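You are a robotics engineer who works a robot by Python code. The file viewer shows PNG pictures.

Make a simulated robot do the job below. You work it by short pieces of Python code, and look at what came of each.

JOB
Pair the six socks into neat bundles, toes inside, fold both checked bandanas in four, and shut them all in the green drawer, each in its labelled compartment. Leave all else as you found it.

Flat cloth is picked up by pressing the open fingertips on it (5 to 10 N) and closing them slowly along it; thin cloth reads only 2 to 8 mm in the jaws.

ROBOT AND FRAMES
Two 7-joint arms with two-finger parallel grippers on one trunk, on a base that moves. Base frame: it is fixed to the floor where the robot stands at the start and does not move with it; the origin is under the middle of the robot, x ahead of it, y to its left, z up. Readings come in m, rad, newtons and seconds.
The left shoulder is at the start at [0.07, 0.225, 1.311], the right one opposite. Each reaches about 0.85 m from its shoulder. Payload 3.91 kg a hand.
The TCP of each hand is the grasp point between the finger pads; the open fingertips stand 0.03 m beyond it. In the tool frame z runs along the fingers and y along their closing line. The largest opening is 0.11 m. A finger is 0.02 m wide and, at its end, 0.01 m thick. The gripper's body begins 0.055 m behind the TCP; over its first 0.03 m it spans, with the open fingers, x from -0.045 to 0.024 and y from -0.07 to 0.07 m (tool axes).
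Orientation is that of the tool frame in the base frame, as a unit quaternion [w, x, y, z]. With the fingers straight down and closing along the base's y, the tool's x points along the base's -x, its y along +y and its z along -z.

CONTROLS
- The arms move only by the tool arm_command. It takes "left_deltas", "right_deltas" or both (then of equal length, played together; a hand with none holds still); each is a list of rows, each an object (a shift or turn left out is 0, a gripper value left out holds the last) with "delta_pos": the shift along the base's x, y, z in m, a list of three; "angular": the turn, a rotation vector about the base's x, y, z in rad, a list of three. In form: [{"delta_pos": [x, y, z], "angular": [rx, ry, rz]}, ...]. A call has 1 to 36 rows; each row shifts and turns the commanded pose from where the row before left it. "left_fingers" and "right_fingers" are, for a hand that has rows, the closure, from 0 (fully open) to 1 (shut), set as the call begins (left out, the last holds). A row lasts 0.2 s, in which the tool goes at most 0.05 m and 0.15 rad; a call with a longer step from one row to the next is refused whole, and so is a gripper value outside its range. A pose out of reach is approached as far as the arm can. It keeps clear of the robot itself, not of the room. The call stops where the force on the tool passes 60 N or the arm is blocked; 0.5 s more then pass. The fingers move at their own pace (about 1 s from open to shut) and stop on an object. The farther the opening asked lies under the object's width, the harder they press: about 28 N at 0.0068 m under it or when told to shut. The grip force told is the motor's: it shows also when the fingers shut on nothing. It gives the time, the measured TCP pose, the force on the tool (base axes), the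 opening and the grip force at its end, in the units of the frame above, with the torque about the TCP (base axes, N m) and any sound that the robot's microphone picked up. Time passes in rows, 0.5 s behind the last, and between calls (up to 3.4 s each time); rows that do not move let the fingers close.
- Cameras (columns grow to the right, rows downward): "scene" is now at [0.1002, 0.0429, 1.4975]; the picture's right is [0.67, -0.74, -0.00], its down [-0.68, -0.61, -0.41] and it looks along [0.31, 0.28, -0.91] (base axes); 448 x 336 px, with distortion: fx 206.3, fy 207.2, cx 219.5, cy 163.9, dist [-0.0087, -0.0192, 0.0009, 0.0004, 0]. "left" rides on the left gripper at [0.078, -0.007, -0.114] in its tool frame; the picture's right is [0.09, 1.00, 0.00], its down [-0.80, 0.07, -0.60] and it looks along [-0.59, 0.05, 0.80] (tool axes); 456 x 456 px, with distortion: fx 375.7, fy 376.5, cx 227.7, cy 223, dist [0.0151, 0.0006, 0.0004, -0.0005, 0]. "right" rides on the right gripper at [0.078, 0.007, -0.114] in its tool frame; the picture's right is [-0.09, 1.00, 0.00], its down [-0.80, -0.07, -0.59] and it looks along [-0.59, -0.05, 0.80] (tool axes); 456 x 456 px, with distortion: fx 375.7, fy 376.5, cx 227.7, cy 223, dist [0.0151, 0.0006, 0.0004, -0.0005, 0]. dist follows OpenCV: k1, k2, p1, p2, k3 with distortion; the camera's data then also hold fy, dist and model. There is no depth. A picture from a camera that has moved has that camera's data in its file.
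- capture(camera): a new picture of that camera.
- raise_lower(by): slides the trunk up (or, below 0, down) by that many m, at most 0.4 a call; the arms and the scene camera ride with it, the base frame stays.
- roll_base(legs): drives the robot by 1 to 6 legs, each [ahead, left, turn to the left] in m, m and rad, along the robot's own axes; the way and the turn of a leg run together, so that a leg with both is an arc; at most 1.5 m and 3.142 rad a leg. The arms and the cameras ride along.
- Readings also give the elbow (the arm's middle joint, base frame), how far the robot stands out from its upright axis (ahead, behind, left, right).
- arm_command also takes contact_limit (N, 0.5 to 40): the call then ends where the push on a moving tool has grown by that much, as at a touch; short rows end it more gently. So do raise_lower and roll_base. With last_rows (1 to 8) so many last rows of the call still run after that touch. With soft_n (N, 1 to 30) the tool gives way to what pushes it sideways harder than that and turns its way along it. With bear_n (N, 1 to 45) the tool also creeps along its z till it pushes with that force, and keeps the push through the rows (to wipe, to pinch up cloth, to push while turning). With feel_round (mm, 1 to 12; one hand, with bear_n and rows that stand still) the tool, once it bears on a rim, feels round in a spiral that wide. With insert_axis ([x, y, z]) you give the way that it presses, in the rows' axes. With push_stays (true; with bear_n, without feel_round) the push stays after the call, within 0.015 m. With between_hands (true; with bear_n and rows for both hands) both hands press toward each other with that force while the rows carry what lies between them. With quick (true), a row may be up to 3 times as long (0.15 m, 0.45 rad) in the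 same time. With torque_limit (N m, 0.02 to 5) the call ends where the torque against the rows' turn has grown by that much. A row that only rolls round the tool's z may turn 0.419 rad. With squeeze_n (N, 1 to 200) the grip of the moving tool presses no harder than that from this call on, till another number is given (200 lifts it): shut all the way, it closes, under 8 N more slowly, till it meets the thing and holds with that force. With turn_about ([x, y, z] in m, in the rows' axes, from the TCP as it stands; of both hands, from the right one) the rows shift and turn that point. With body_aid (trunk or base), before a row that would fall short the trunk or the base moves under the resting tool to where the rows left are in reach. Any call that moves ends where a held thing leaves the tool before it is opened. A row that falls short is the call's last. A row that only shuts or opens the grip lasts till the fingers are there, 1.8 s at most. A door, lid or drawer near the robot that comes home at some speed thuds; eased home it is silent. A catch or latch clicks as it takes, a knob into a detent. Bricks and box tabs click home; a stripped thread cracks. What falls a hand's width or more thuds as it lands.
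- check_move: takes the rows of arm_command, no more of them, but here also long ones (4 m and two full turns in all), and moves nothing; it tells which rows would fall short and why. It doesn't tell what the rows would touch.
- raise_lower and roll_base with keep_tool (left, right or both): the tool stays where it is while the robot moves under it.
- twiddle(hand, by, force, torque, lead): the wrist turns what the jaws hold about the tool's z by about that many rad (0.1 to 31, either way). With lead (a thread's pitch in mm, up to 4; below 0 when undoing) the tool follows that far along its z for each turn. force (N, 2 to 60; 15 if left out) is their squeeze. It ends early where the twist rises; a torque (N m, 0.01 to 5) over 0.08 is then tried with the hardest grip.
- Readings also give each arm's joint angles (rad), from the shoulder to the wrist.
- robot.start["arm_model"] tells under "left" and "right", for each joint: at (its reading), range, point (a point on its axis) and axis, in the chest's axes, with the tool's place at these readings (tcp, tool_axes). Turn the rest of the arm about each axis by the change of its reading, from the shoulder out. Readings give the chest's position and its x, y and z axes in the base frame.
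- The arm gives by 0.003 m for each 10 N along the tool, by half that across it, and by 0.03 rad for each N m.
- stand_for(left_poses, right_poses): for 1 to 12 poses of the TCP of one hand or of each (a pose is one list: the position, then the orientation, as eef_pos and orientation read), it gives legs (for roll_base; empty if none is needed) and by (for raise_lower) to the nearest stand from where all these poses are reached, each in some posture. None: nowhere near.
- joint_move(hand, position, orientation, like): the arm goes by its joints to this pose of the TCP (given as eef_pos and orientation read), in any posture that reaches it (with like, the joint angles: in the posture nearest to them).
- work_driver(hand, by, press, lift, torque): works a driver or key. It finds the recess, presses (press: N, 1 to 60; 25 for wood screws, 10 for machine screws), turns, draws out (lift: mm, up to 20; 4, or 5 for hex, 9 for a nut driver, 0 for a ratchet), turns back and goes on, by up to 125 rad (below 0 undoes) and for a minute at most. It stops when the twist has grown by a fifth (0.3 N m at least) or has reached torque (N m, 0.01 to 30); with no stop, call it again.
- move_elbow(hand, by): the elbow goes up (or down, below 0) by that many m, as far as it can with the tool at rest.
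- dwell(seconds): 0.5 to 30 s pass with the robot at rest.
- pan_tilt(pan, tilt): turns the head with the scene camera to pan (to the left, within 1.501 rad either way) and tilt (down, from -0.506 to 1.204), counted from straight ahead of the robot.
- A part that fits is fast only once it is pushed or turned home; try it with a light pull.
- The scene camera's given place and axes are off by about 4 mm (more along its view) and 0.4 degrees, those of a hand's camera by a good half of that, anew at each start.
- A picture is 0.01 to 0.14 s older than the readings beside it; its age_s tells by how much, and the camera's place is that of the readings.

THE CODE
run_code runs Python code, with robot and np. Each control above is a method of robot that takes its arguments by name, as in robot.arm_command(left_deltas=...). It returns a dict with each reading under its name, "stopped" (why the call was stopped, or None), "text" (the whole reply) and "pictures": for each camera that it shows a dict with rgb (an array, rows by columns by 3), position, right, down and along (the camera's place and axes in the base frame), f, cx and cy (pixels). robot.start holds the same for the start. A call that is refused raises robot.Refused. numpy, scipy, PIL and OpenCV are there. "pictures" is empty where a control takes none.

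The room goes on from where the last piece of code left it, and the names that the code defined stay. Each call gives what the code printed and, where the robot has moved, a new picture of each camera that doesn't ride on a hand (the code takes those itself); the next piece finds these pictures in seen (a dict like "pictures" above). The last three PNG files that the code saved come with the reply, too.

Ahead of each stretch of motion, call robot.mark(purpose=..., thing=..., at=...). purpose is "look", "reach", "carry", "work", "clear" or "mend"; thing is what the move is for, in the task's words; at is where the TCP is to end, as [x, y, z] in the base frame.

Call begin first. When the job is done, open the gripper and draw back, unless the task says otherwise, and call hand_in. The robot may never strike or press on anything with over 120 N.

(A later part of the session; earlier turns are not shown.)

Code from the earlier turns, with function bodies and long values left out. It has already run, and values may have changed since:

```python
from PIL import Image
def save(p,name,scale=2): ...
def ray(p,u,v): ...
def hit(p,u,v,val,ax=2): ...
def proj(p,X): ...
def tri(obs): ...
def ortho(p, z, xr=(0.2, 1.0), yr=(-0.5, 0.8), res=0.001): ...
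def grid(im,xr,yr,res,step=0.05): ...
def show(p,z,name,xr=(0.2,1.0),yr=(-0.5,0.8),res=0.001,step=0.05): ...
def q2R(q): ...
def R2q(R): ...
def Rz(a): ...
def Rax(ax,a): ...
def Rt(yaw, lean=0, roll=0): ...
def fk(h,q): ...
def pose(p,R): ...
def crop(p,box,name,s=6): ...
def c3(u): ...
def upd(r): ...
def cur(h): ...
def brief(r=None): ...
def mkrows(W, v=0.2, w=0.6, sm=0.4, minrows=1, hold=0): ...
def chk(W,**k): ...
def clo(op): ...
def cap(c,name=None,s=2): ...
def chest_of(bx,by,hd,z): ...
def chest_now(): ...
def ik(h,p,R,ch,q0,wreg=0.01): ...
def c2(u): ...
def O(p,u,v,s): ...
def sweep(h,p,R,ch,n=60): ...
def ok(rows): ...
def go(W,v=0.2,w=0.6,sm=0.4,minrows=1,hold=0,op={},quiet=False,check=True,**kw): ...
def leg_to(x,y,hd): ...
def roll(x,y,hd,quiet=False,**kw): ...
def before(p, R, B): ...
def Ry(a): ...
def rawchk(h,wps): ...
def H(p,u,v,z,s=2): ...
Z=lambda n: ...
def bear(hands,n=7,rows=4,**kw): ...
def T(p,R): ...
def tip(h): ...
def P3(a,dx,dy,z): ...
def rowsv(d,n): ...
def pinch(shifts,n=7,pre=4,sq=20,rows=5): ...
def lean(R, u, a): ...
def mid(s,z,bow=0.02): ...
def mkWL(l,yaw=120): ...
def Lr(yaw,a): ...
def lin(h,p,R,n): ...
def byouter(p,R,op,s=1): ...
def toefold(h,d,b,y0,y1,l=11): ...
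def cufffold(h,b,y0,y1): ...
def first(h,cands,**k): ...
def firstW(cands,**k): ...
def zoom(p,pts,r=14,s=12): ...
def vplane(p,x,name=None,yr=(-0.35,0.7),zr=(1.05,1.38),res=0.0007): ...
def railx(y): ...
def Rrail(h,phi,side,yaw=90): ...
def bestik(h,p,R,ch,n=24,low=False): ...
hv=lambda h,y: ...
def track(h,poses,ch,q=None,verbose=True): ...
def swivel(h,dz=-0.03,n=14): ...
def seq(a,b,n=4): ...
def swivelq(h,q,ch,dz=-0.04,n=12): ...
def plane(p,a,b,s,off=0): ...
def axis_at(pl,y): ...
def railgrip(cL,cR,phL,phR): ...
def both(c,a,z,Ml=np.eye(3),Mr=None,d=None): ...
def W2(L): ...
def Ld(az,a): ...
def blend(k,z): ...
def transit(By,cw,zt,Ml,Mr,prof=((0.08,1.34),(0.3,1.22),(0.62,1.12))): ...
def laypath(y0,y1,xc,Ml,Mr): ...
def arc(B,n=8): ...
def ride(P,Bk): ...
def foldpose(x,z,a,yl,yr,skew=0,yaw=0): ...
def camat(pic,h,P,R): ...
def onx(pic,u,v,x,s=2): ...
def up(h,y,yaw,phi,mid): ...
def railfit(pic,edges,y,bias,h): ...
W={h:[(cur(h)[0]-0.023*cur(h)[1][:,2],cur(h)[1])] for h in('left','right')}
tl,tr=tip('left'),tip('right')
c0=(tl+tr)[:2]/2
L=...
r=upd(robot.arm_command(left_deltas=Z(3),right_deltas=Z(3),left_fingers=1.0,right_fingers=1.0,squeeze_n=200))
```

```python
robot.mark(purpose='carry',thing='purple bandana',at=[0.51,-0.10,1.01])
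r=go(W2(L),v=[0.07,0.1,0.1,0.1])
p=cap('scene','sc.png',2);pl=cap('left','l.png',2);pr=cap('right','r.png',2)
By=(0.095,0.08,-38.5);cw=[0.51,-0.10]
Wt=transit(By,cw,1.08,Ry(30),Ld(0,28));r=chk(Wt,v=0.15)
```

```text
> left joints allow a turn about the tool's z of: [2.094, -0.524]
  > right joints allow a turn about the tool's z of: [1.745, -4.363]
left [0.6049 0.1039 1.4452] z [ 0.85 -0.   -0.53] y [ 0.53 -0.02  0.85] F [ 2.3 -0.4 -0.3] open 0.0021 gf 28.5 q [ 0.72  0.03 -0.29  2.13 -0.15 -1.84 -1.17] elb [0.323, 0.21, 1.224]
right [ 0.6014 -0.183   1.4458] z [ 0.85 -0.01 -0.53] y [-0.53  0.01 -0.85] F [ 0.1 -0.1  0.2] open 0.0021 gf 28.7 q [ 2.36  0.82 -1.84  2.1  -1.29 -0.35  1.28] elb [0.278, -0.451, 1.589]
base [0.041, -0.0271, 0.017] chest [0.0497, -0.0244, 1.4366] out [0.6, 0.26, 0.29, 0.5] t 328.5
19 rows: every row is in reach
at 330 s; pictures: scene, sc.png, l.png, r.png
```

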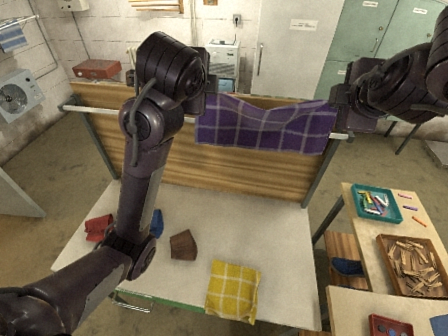

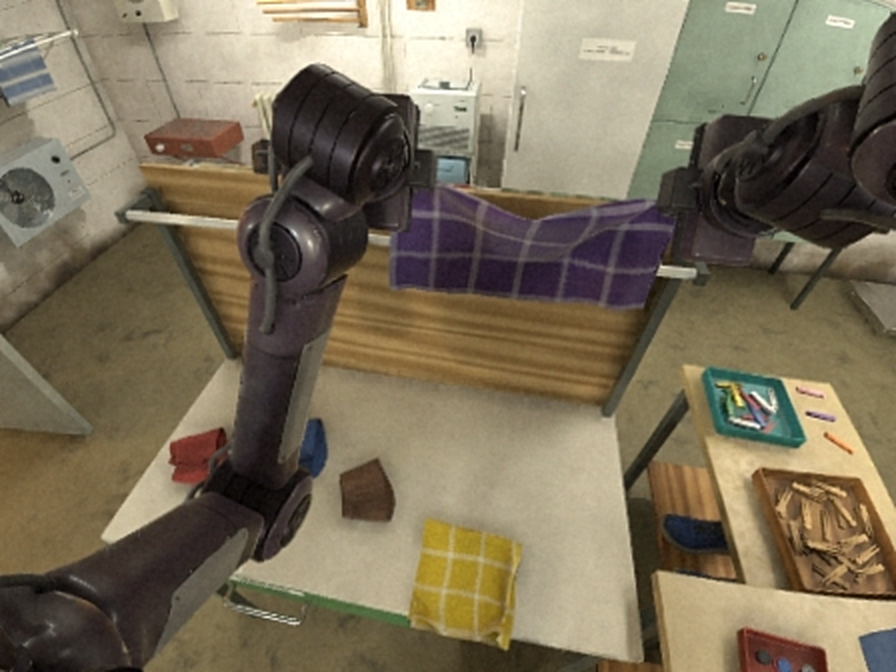

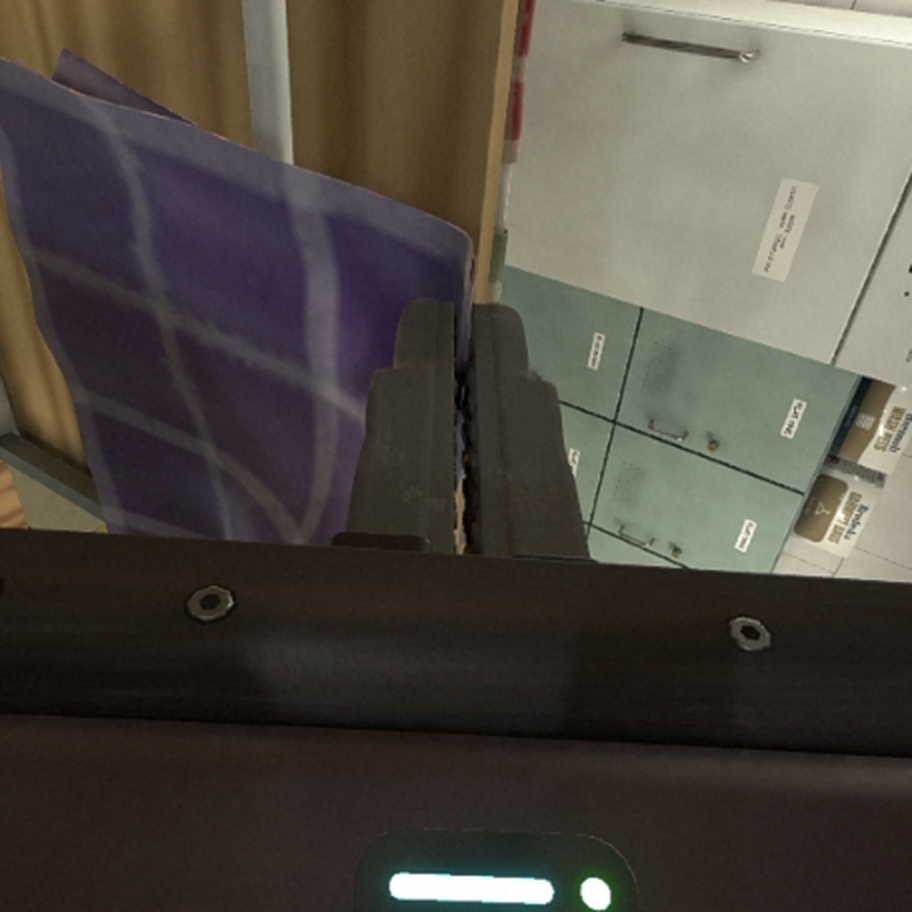

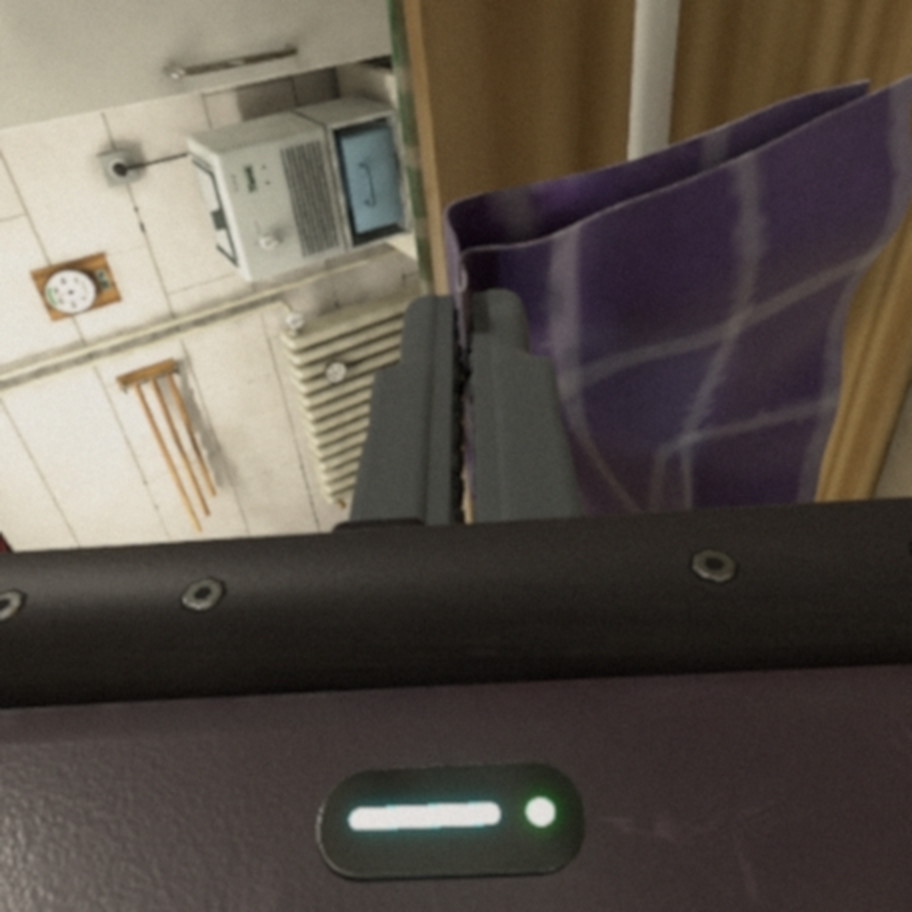

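```python
DG=0.294
Wt=transit(By,cw,1.08,Ry(30),Ld(0,28))
r=go(Wt,v=0.15)
p=cap('scene','sc.png',2);pl=cap('left','l.png',2);pr=cap('right','r.png',2)
print(np.linalg.norm(tip('left')-tip('right')))
```

```text
> left joints allow a turn about the tool's z of: [1.92, -1.571]
  > right joints allow a turn about the tool's z of: [0.349, -4.363]
left [0.5786 0.1819 1.106 ] z [ 0.39  0.31 -0.87] y [ 0.64 -0.77  0.01] F [ 1.8  1.  -0.5] open 0.0021 gf 28.4 q [ 0.27  0.28 -0.33  1.83 -0.53 -1.73 -1.63] elb [0.206, 0.28, 1.162]
right [ 0.3519 -0.0045  1.1065] z [ 0.37  0.3  -0.88] y [-0.64  0.77 -0.  ] F [-0.6 -0.5  1. ] open 0.0021 gf 28.3 q [ 1.56  0.31 -1.94  2.31 -1.13 -0.73  2.78] elb [0.41, -0.318, 1.426]
base [0.041, -0.0271, 0.017] chest [0.0493, -0.0229, 1.4364] out [0.57, 0.26, 0.37, 0.37] t 335.4
0.29413859060200204
at 337 s; pictures: scene, sc.png, l.png, r.png
```

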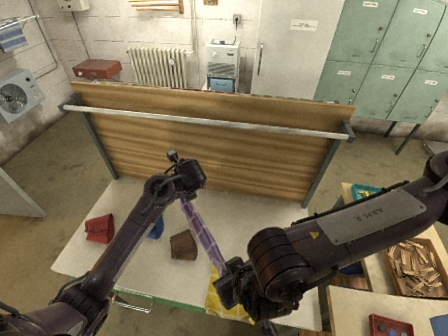

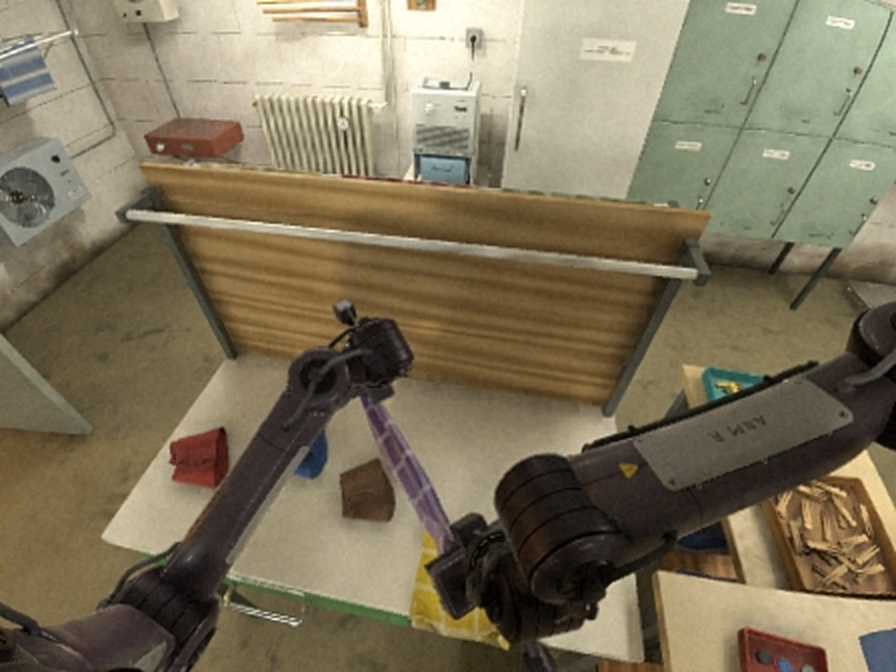

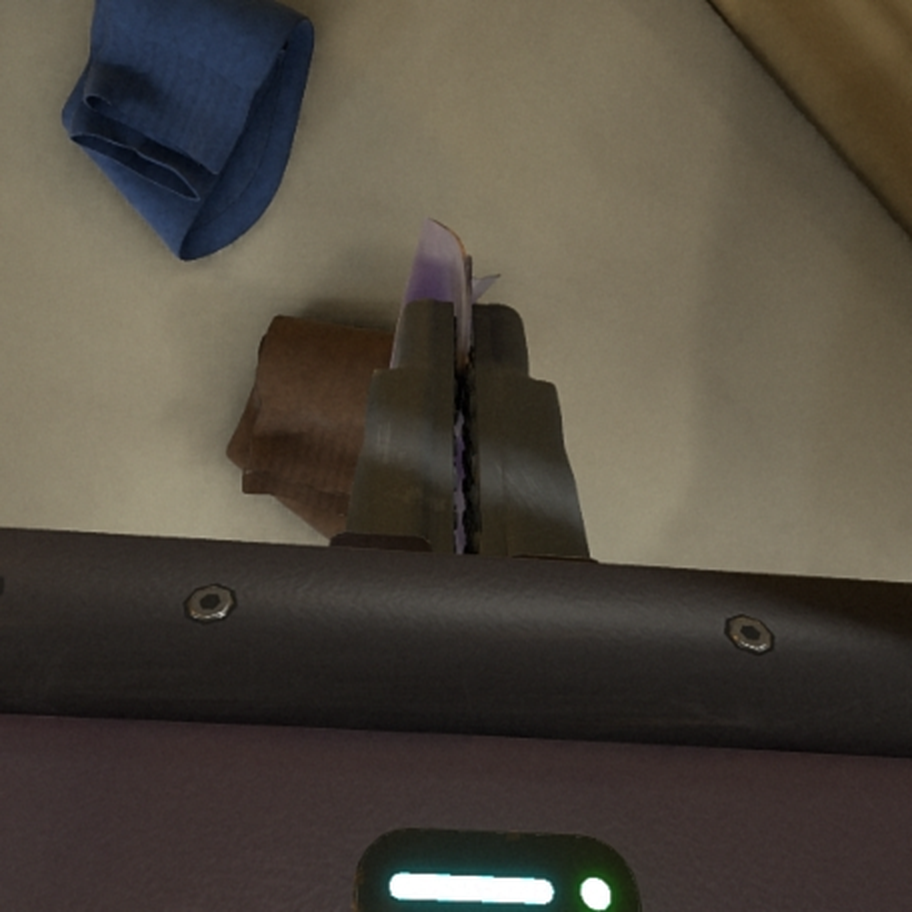

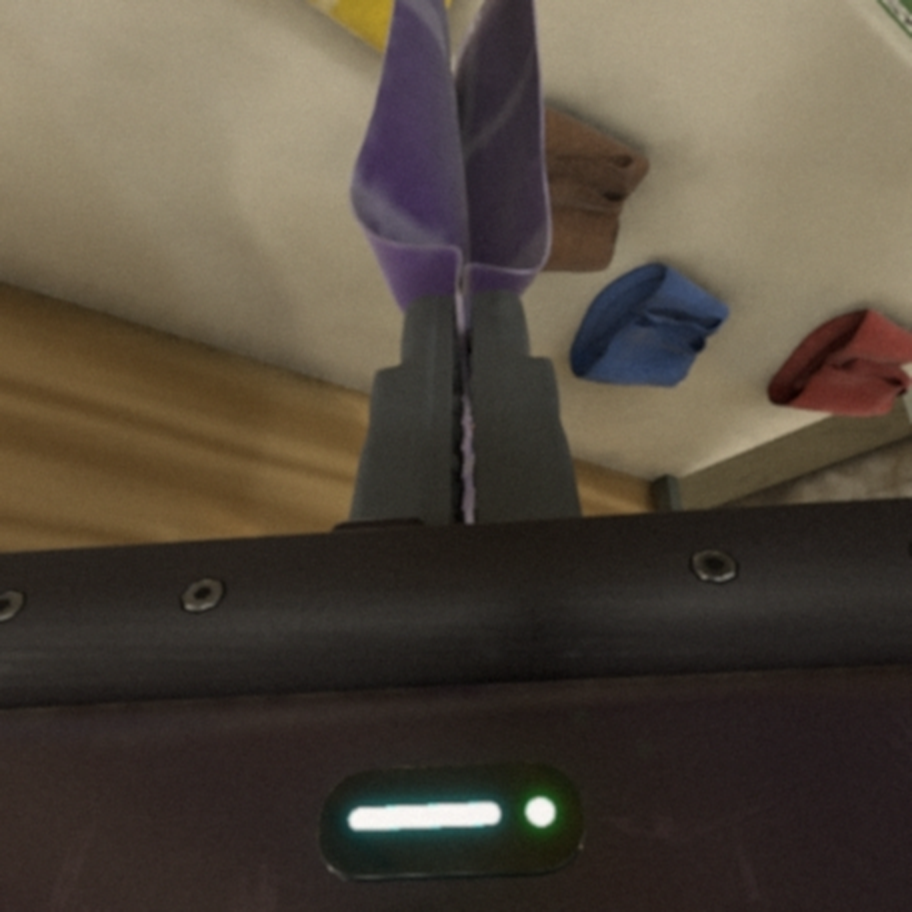

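```python
r=roll(*By)
r=upd(robot.raise_lower(by=-0.10));brief(r)
p=cap('scene','sc.png',2);pl=cap('left','l.png',2);pr=cap('right','r.png',2)
print(tip('left'),tip('right'))
r=chk(laypath(-0.105,-0.285,0.51,Ry(28),Ry(22)),v=0.1)
```

```text
left [ 0.6439 -0.0937  1.1061] z [ 0.49 -0.   -0.87] y [ 0.01 -1.    0.01] F [ 1.1 -1.5 -0.2] open 0.0021 gf 28.0 q [ 0.27  0.28 -0.34  1.83 -0.53 -1.73 -1.63] elb [0.417, 0.217, 1.162]
right [ 0.3505 -0.0942  1.1063] z [ 0.47 -0.   -0.88] y [-0.01  1.   -0.  ] F [-0.6 -0.4  1. ] open 0.0021 gf 28.2 q [ 1.56  0.31 -1.94  2.31 -1.12 -0.73  2.77] elb [0.196, -0.374, 1.426]
base [0.1013, 0.0873, -0.671] chest [0.1052, 0.0833, 1.4364] out [0.57, 0.26, 0.37, 0.37] t 338.6
left [ 0.6427 -0.0937  1.0075] z [ 0.49 -0.   -0.87] y [ 0.01 -1.    0.01] F [ 1.9 -2.3 -0.9] open 0.0021 gf 27.5 q [ 0.27  0.28 -0.33  1.83 -0.53 -1.74 -1.64] elb [0.417, 0.217, 1.062]
right [ 0.3496 -0.0944  1.0068] z [ 0.47 -0.   -0.88] y [-0.01  1.   -0.  ] F [-0.4  0.5  2. ] open 0.0021 gf 27.8 q [ 1.56  0.31 -1.94  2.31 -1.12 -0.73  2.77] elb [0.195, -0.374, 1.326]
base [0.1013, 0.0874, -0.671] chest [0.1033, 0.0832, 1.3362] out [0.57, 0.26, 0.37, 0.37] t 340.5
[ 0.6575 -0.0938  0.9814] [ 0.3638 -0.0944  0.9804]
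15 rows: every row is in reach
at 341 s; pictures: scene, sc.png, l.png, r.png
```

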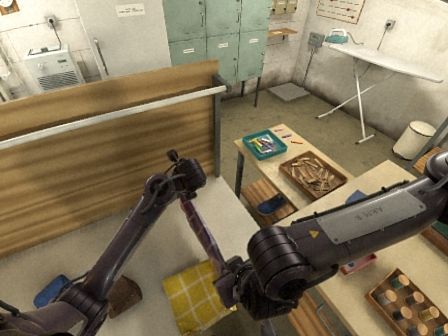

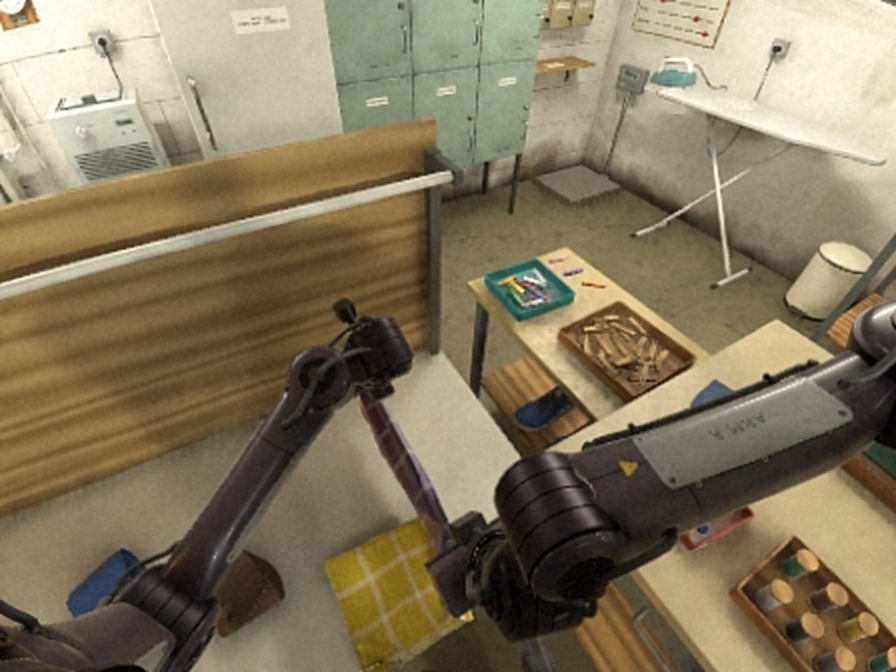

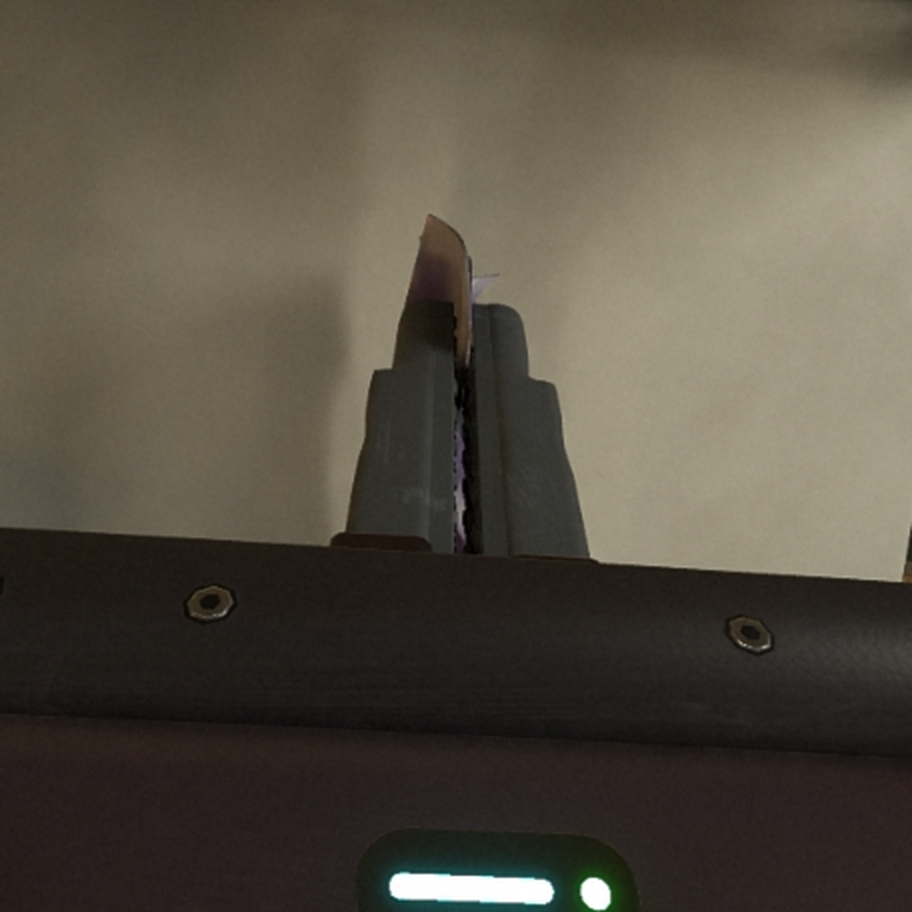

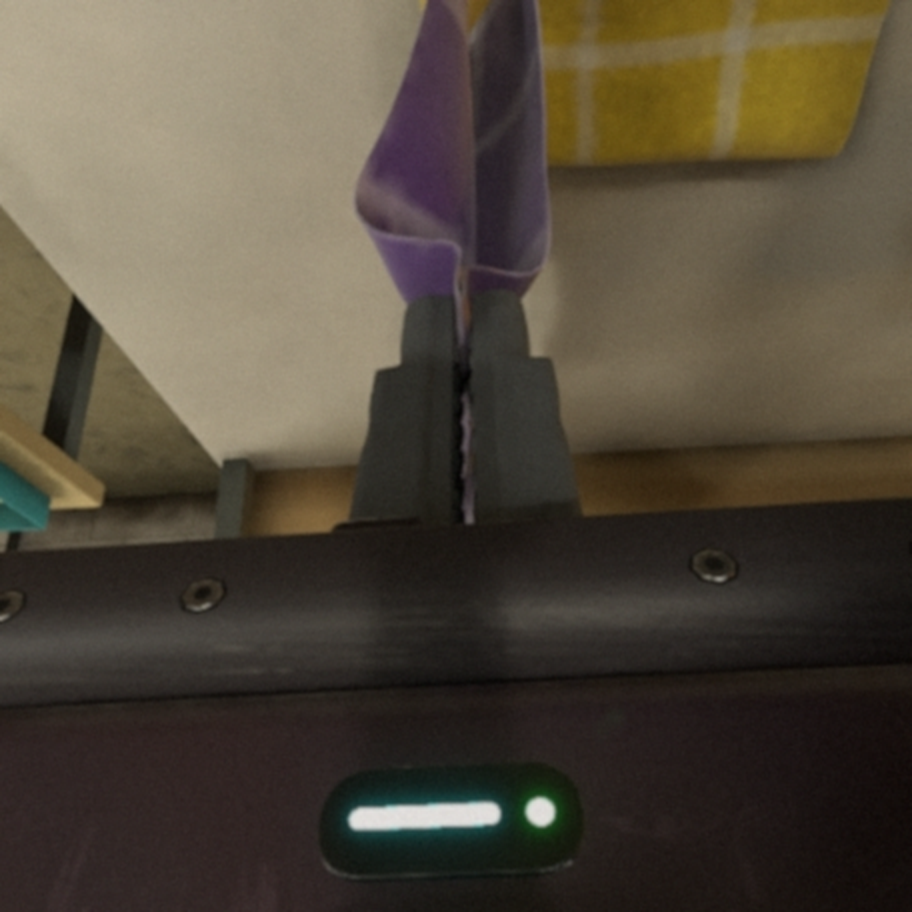

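```python
robot.mark(purpose='carry',thing='purple bandana',at=[0.51,-0.288,0.84])
Ml,Mr=Ry(28),Ry(20)
W=W2([both([0.511,y],0,z,Ml,Mr) for y,z in((-0.124,0.981),(-0.139,0.955),(-0.182,0.907),(-0.23,0.86),(-0.269,0.827),(-0.288,0.813))])
r=go(W,v=0.1)
p=cap('scene');pl=cap('left','l.png',2);pr=cap('right','r.png',2)
show(p,0.803,'top.png',xr=(0.25,0.8),yr=(-0.42,0.13),res=0.0006)
```

```text
> left joints allow a turn about the tool's z of: [1.745, -0.873]
  > right joints allow a turn about the tool's z of: [3.316, -4.887]
left [ 0.6438 -0.2912  0.8377] z [ 0.47  0.   -0.88] y [ 0. -1.  0.] F [ 1.8 -0.1 -0.7] open 0.0021 gf 28.1 q [ 0.9  -0.21 -0.93  0.34 -0.18 -1.04 -1.5 ] elb [0.43, 0.011, 1.166]
right [ 0.3537 -0.288   0.8412] z [ 0.34  0.   -0.94] y [-0.  1.  0.] F [-1.7  1.2  1.1] open 0.0021 gf 28.3 q [ 1.34  0.73 -2.16  1.79 -0.49 -0.41  1.76] elb [0.075, -0.421, 1.271]
base [0.1013, 0.0873, -0.671] chest [0.1029, 0.0808, 1.3364] out [0.69, 0.26, 0.29, 0.49] t 345.0
at 345 s; pictures: scene, l.png, r.png, top.png
```

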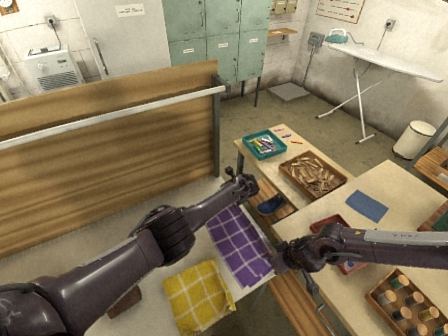

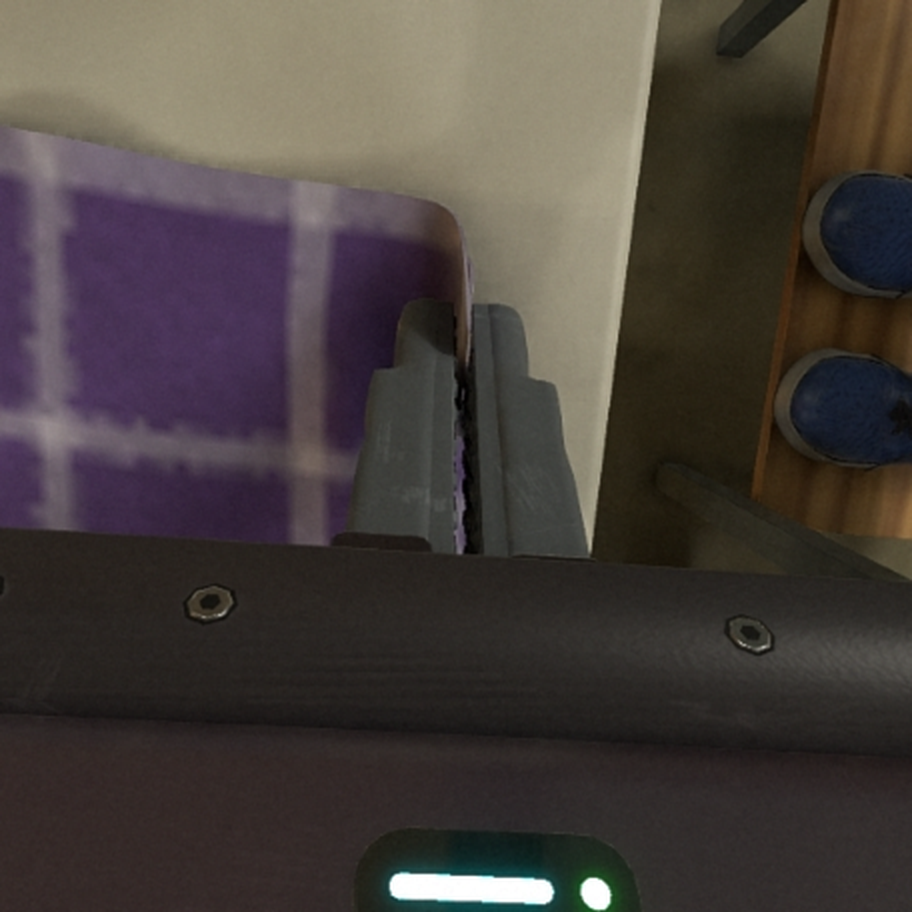

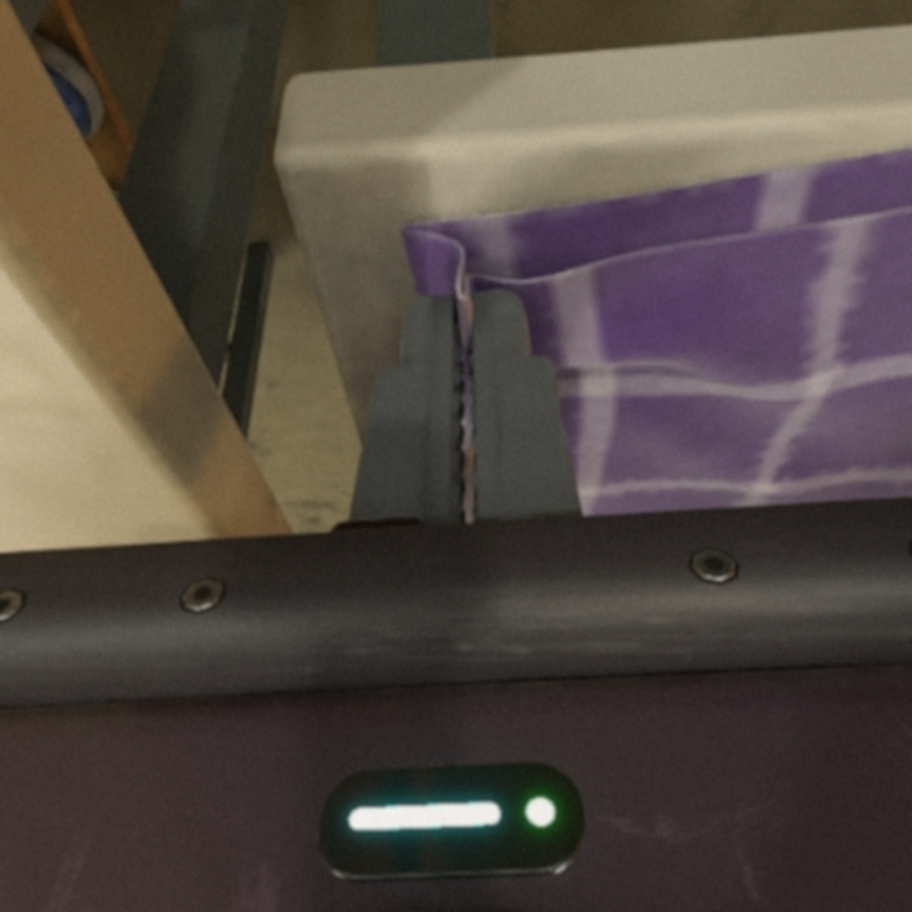

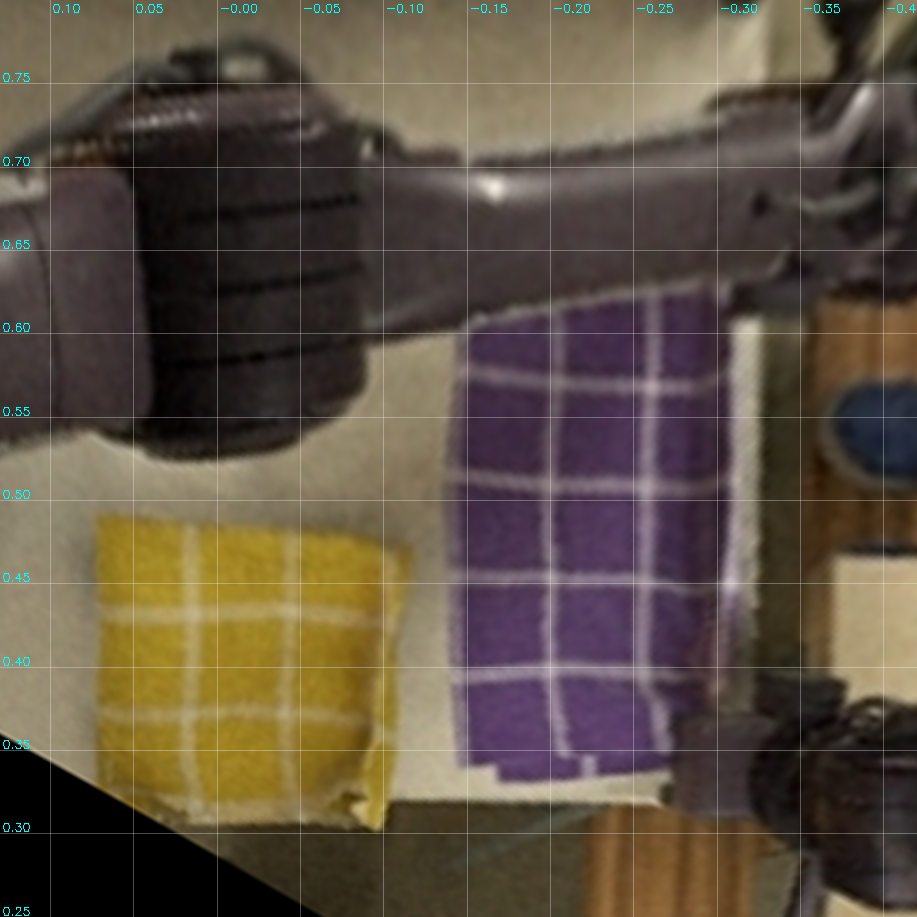

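```python
r=go({'right':[T([0.3645,-0.305,0.813],Ry(18)@Rt(0))]},v=0.04)
p=cap('scene');pr=cap('right','r.png',2)
show(p,0.803,'top.png',xr=(0.25,0.8),yr=(-0.42,0.13),res=0.0006)
```

```text
> right joints allow a turn about the tool's z of: [1.396, -4.887]
left [ 0.6438 -0.2912  0.8377] z [ 0.47  0.   -0.88] y [ 0. -1.  0.] F [ 1.8 -0.3 -0.6] open 0.0021 gf 28.1 q [ 0.9  -0.21 -0.93  0.35 -0.18 -1.04 -1.5 ] elb [0.43, 0.012, 1.166]
right [ 0.3556 -0.3051  0.841 ] z [ 0.31 -0.   -0.95] y [ 0.  1. -0.] F [-1.6  1.5  1.1] open 0.0021 gf 28.3 q [ 1.35  0.72 -2.15  1.74 -0.55 -0.36  1.77] elb [0.078, -0.421, 1.274]
base [0.1013, 0.0873, -0.671] chest [0.1029, 0.0807, 1.3364] out [0.69, 0.26, 0.29, 0.49] t 346.4
at 346 s; pictures: scene, r.png, top.png
```

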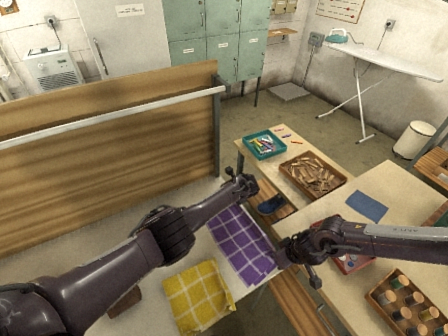

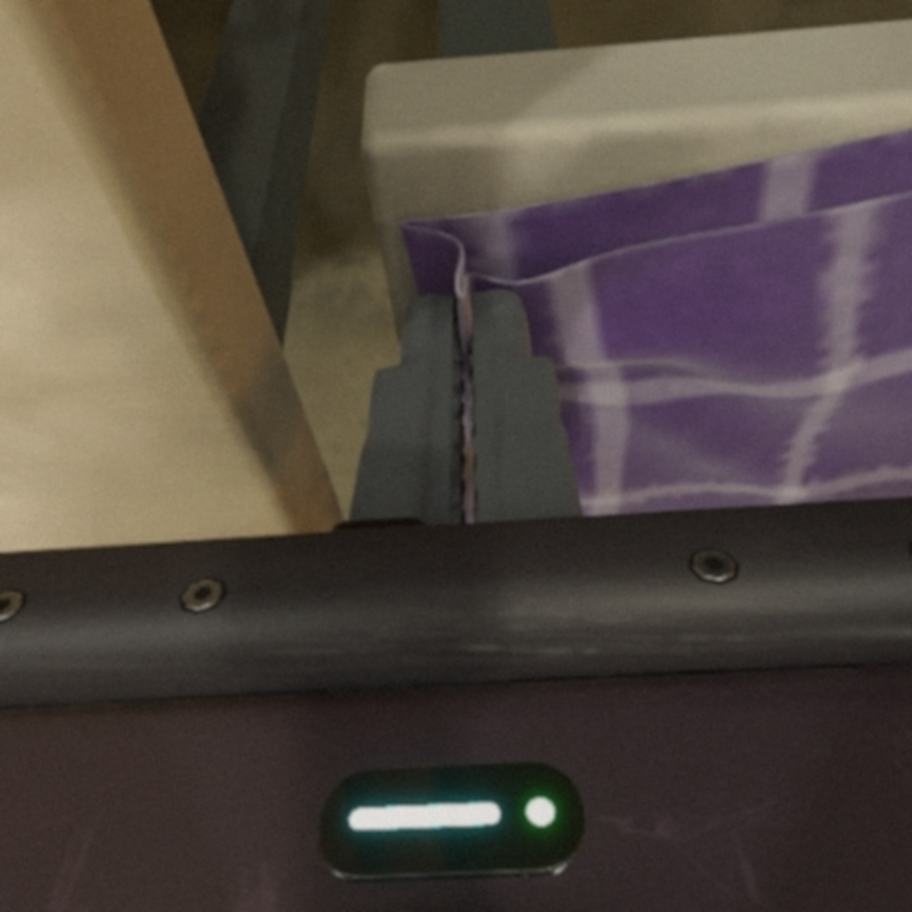

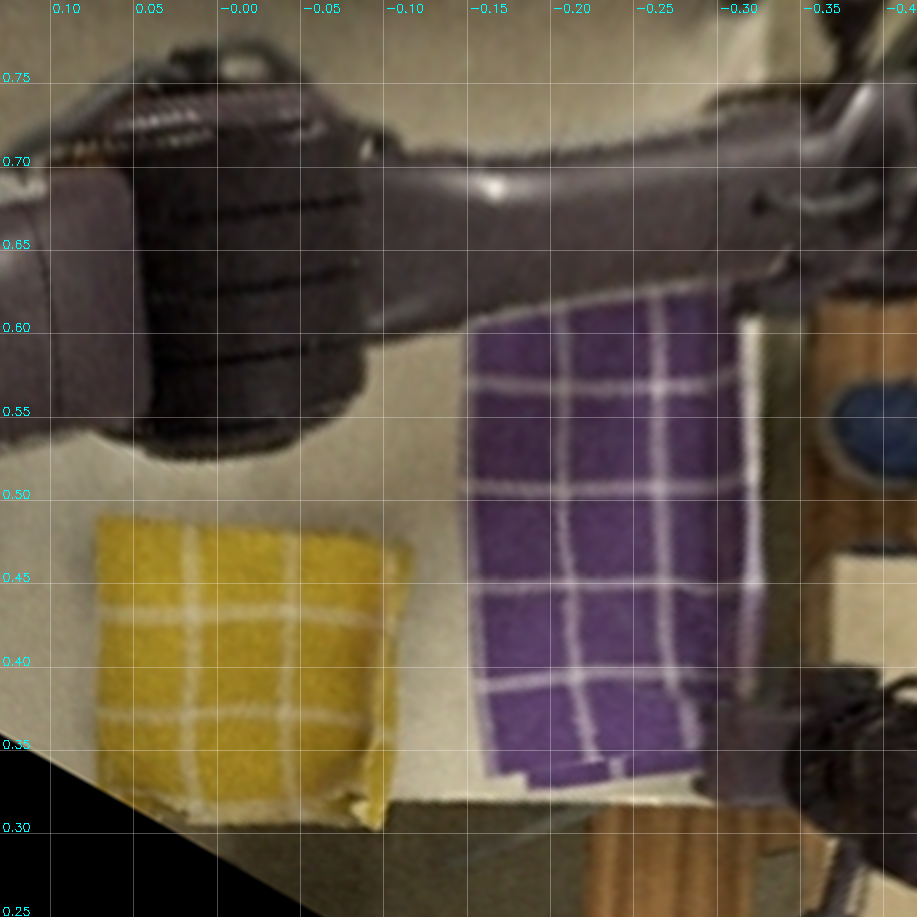

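```python
tl,tr=tip('left'),tip('right');RL,RR=cur('left')[1],cur('right')[1]
robot.mark(purpose='clear',thing='purple bandana',at=[0.5,-0.26,0.95])
W={'left':[T(tl+[0,0.0,0.001],RL),T(tl+[0,0.0,0.006],RL),T(tl+[-0.005,0.004,0.03],RL),T(tl+[-0.025,0.05,0.11],RL)],
   'right':[T(tr+[0,0.0,0.001],RR),T(tr+[0,0.0,0.006],RR),T(tr+[0,0.004,0.03],RR),T(tr+[0.03,0.02,0.11],RR)]}
r=go(W,v=[0.002,0.02,0.08,0.15],op={'left':0.04,'right':0.04})
p=cap('scene');pl=cap('left','l.png',2);pr=cap('right','r.png',2)
show(p,0.803,'top.png',xr=(0.25,0.8),yr=(-0.42,0.13),res=0.0006)
```

```text
> left joints allow a turn about the tool's z of: [3.491, -3.665]
  > right joints allow a turn about the tool's z of: [1.047, -5.236]
left [ 0.6191 -0.2386  0.9489] z [ 0.47  0.   -0.88] y [ 0. -1. -0.] F [ 1.3 -1.1 -1.6] open 0.0403 gf 0.2 q [ 0.65  0.1  -0.73  1.25 -0.44 -1.56 -1.41] elb [0.455, 0.112, 1.106]
right [ 0.386  -0.2852  0.951 ] z [ 0.3   0.   -0.95] y [0. 1. 0.] F [-1.9 -2.1  0.7] open 0.0403 gf 0.1 q [ 1.55  0.73 -2.01  1.93 -0.86 -0.31  2.  ] elb [0.083, -0.426, 1.323]
base [0.1013, 0.0873, -0.671] chest [0.1033, 0.0812, 1.3364] out [0.64, 0.26, 0.32, 0.49] t 350.3
at 350 s; pictures: scene, l.png, r.png, top.png
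```

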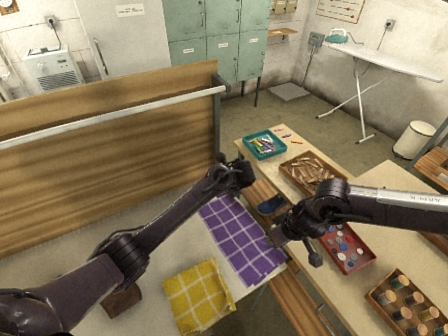

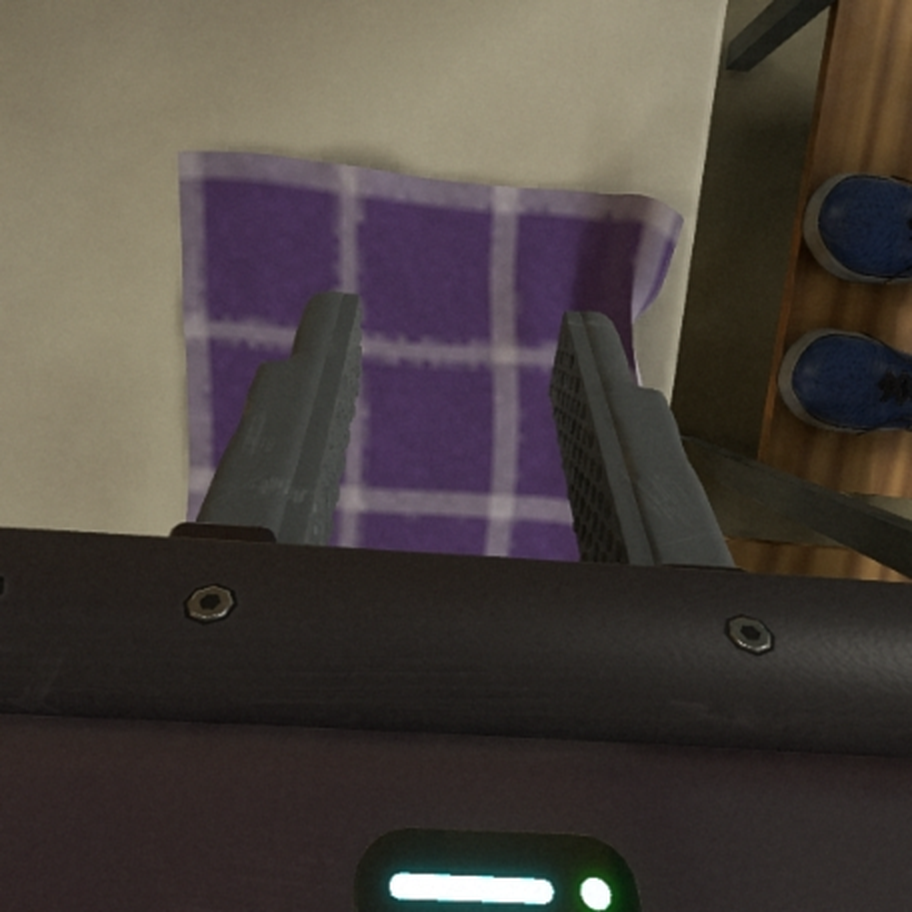

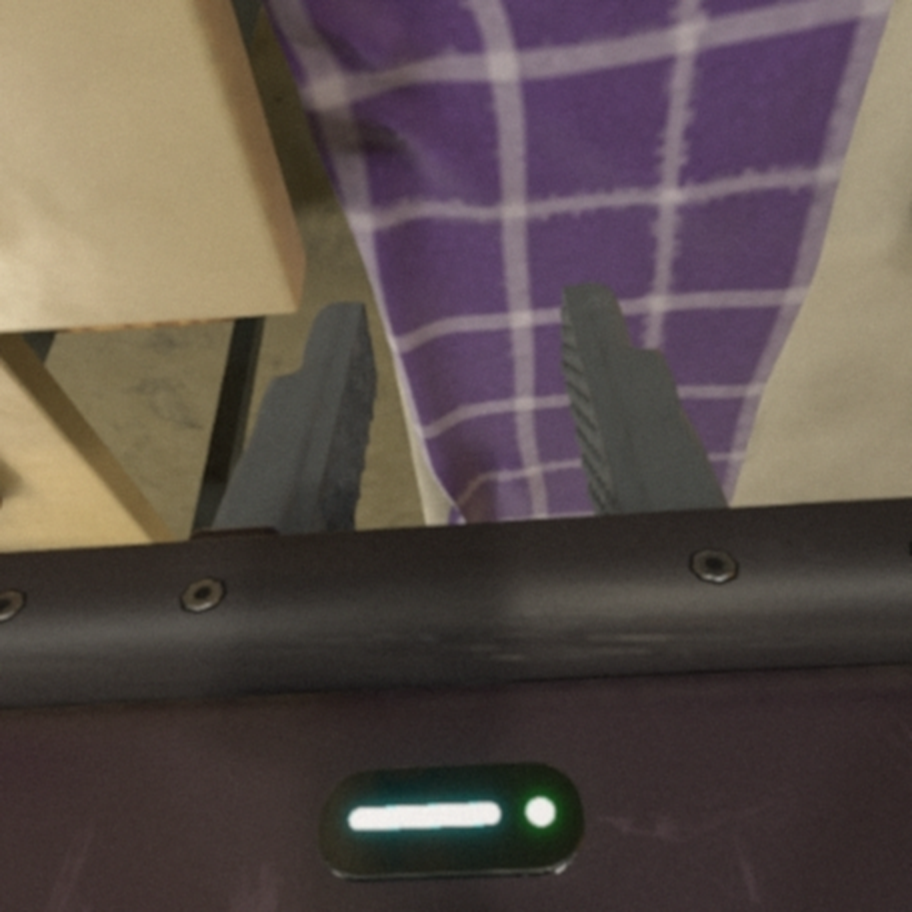

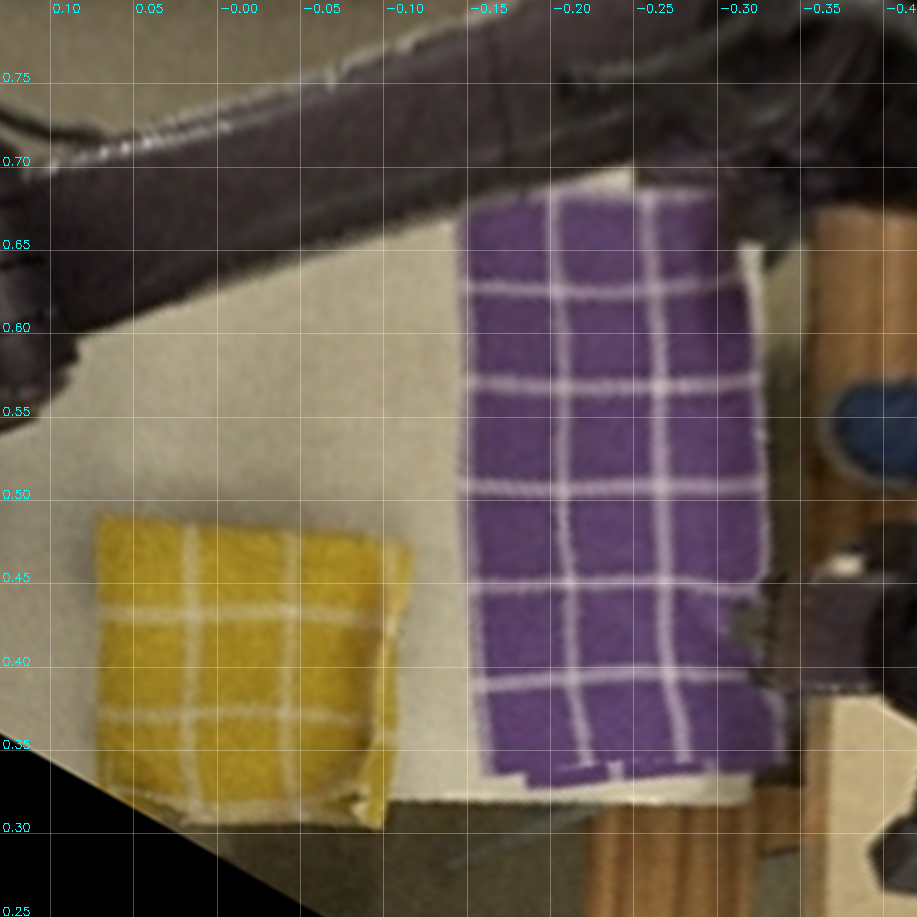

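```python
show(pl,0.803,'tl.png',xr=(0.55,0.73),yr=(-0.36,-0.10),res=0.0003,step=0.02)
im=np.array(Image.open('tl.png')).astype(float);Image.fromarray(np.clip((im-30)*1.9,0,255).astype(np.uint8)).save('tl.png')
for B in[(0.12,-0.03,-15),(0.10,-0.03,-15),(0.11,-0.03,-22),(0.10,0.0,-25)]:
  ch=chest_of(*B,1.336);print(B)
  for h,y,yaw in(('left',-0.178,-90),('right',-0.303,90)):
    for x,a in((0.66,0),(0.41,12),(0.335,8)):
        P,R=T([x,y,0.803],Ry(a)@Rt(yaw));b=bestik(h,P,R,ch,n=8)
        print('  ',h,x,None if b is None else (round(float(b[0]),2),b[1].round(2),b[2].round(2)))
```

```text
(0.12, -0.03, -15)
   left 0.66 (0.25, array([ 0.74, -0.15, -0.51,  0.61, -0.81, -1.24, -0.05]), array([0.44, 0.06, 1.13]))
   left 0.41 (0.49, array([ 0.21,  0.11, -1.07,  1.57, -0.73, -1.52,  0.48]), array([0.32, 0.16, 1.05]))
   left 0.335 (0.44, array([ 0.1 ,  0.14, -1.23,  1.68, -0.21, -1.57,  0.14]), array([0.29, 0.18, 1.04]))
   right 0.66 (0.47, array([ 0.8 ,  0.06, -0.46,  0.59, -0.99, -1.13, -0.6 ]), array([ 0.35, -0.33,  1.14]))
   right 0.41 (0.57, array([ 0.45,  0.98, -1.2 ,  1.95, -0.87, -0.79,  0.23]), array([ 0.16, -0.52,  1.17]))
   right 0.335 (0.43, array([ 0.07,  1.05, -0.91,  2.08, -0.87, -0.87,  0.14]), array([ 0.09, -0.52,  1.17]))
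(0.1, -0.03, -15)
   left 0.66 (0.22, array([ 0.81, -0.18, -0.48,  0.48, -0.69, -1.2 , -0.19]), array([0.43, 0.05, 1.15]))
   left 0.41 (0.5, array([ 0.23,  0.1 , -1.03,  1.55, -0.75, -1.5 ,  0.46]), array([0.31, 0.16, 1.05]))
   left 0.335 (0.45, array([ 0.11,  0.09, -1.09,  1.62, -0.72, -1.56,  0.5 ]), array([0.27, 0.17, 1.04]))
   right 0.66 (0.41, array([ 0.85,  0.01, -0.41,  0.46, -0.82, -1.14, -0.79]), array([ 0.35, -0.32,  1.15]))
   right 0.41 (0.6, array([ 0.67,  0.95, -1.41,  1.9 , -0.86, -0.73,  0.33]), array([ 0.17, -0.52,  1.19]))
   right 0.335 (0.48, array([ 0.1 ,  0.99, -0.87,  2.03, -0.95, -0.87,  0.16]), array([ 0.08, -0.51,  1.16]))
(0.11, -0.03, -22)
   left 0.66 (0.39, array([ 0.69, -0.01, -0.44,  0.73, -0.97, -1.24,  0.11]), array([0.45, 0.06, 1.12]))
   left 0.41 (0.48, array([ 0.15,  0.18, -0.97,  1.65, -0.72, -1.53,  0.5 ]), array([0.33, 0.16, 1.04]))
   left 0.335 (0.43, array([ 0.06,  0.2 , -1.15,  1.74, -0.17, -1.57,  0.14]), array([0.3 , 0.18, 1.04]))
   right 0.66 (0.25, array([ 0.88, -0.16, -0.38,  0.35, -0.53, -1.18, -1.09]), array([ 0.34, -0.31,  1.16]))
   right 0.41 (0.59, array([-0.28,  0.19, -0.19,  1.87, -0.62, -1.3 , -1.09]), array([ 0.02, -0.29,  1.05]))
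   right 0.335 (0.52, array([ 0.59,  0.95, -1.4 ,  1.99, -0.94, -0.79,  0.31]), array([ 0.11, -0.52,  1.18]))
(0.1, 0.0, -25)
   left 0.66 (0.37, array([ 0.74, -0.03, -0.42,  0.64, -0.87, -1.23,  0.04]), array([0.45, 0.07, 1.13]))
   left 0.41 (0.48, array([ 0.19,  0.13, -0.93,  1.58, -0.71, -1.53,  0.5 ]), array([0.33, 0.17, 1.05]))
   left 0.335 (0.43, array([ 0.08,  0.14, -1.1 ,  1.67, -0.18, -1.58,  0.15]), array([0.3 , 0.18, 1.04]))
   right 0.66 None
   right 0.41 (0.54, array([-0.2 ,  0.13, -0.13,  1.79, -0.68, -1.32, -1.15]), array([ 0.02, -0.25,  1.04]))
   right 0.335 (0.51, array([ 0.7 ,  0.94, -1.46,  1.92, -0.95, -0.7 ,  0.26]), array([ 0.09, -0.5 ,  1.19]))
at 350 s; pictures: tl.png
```

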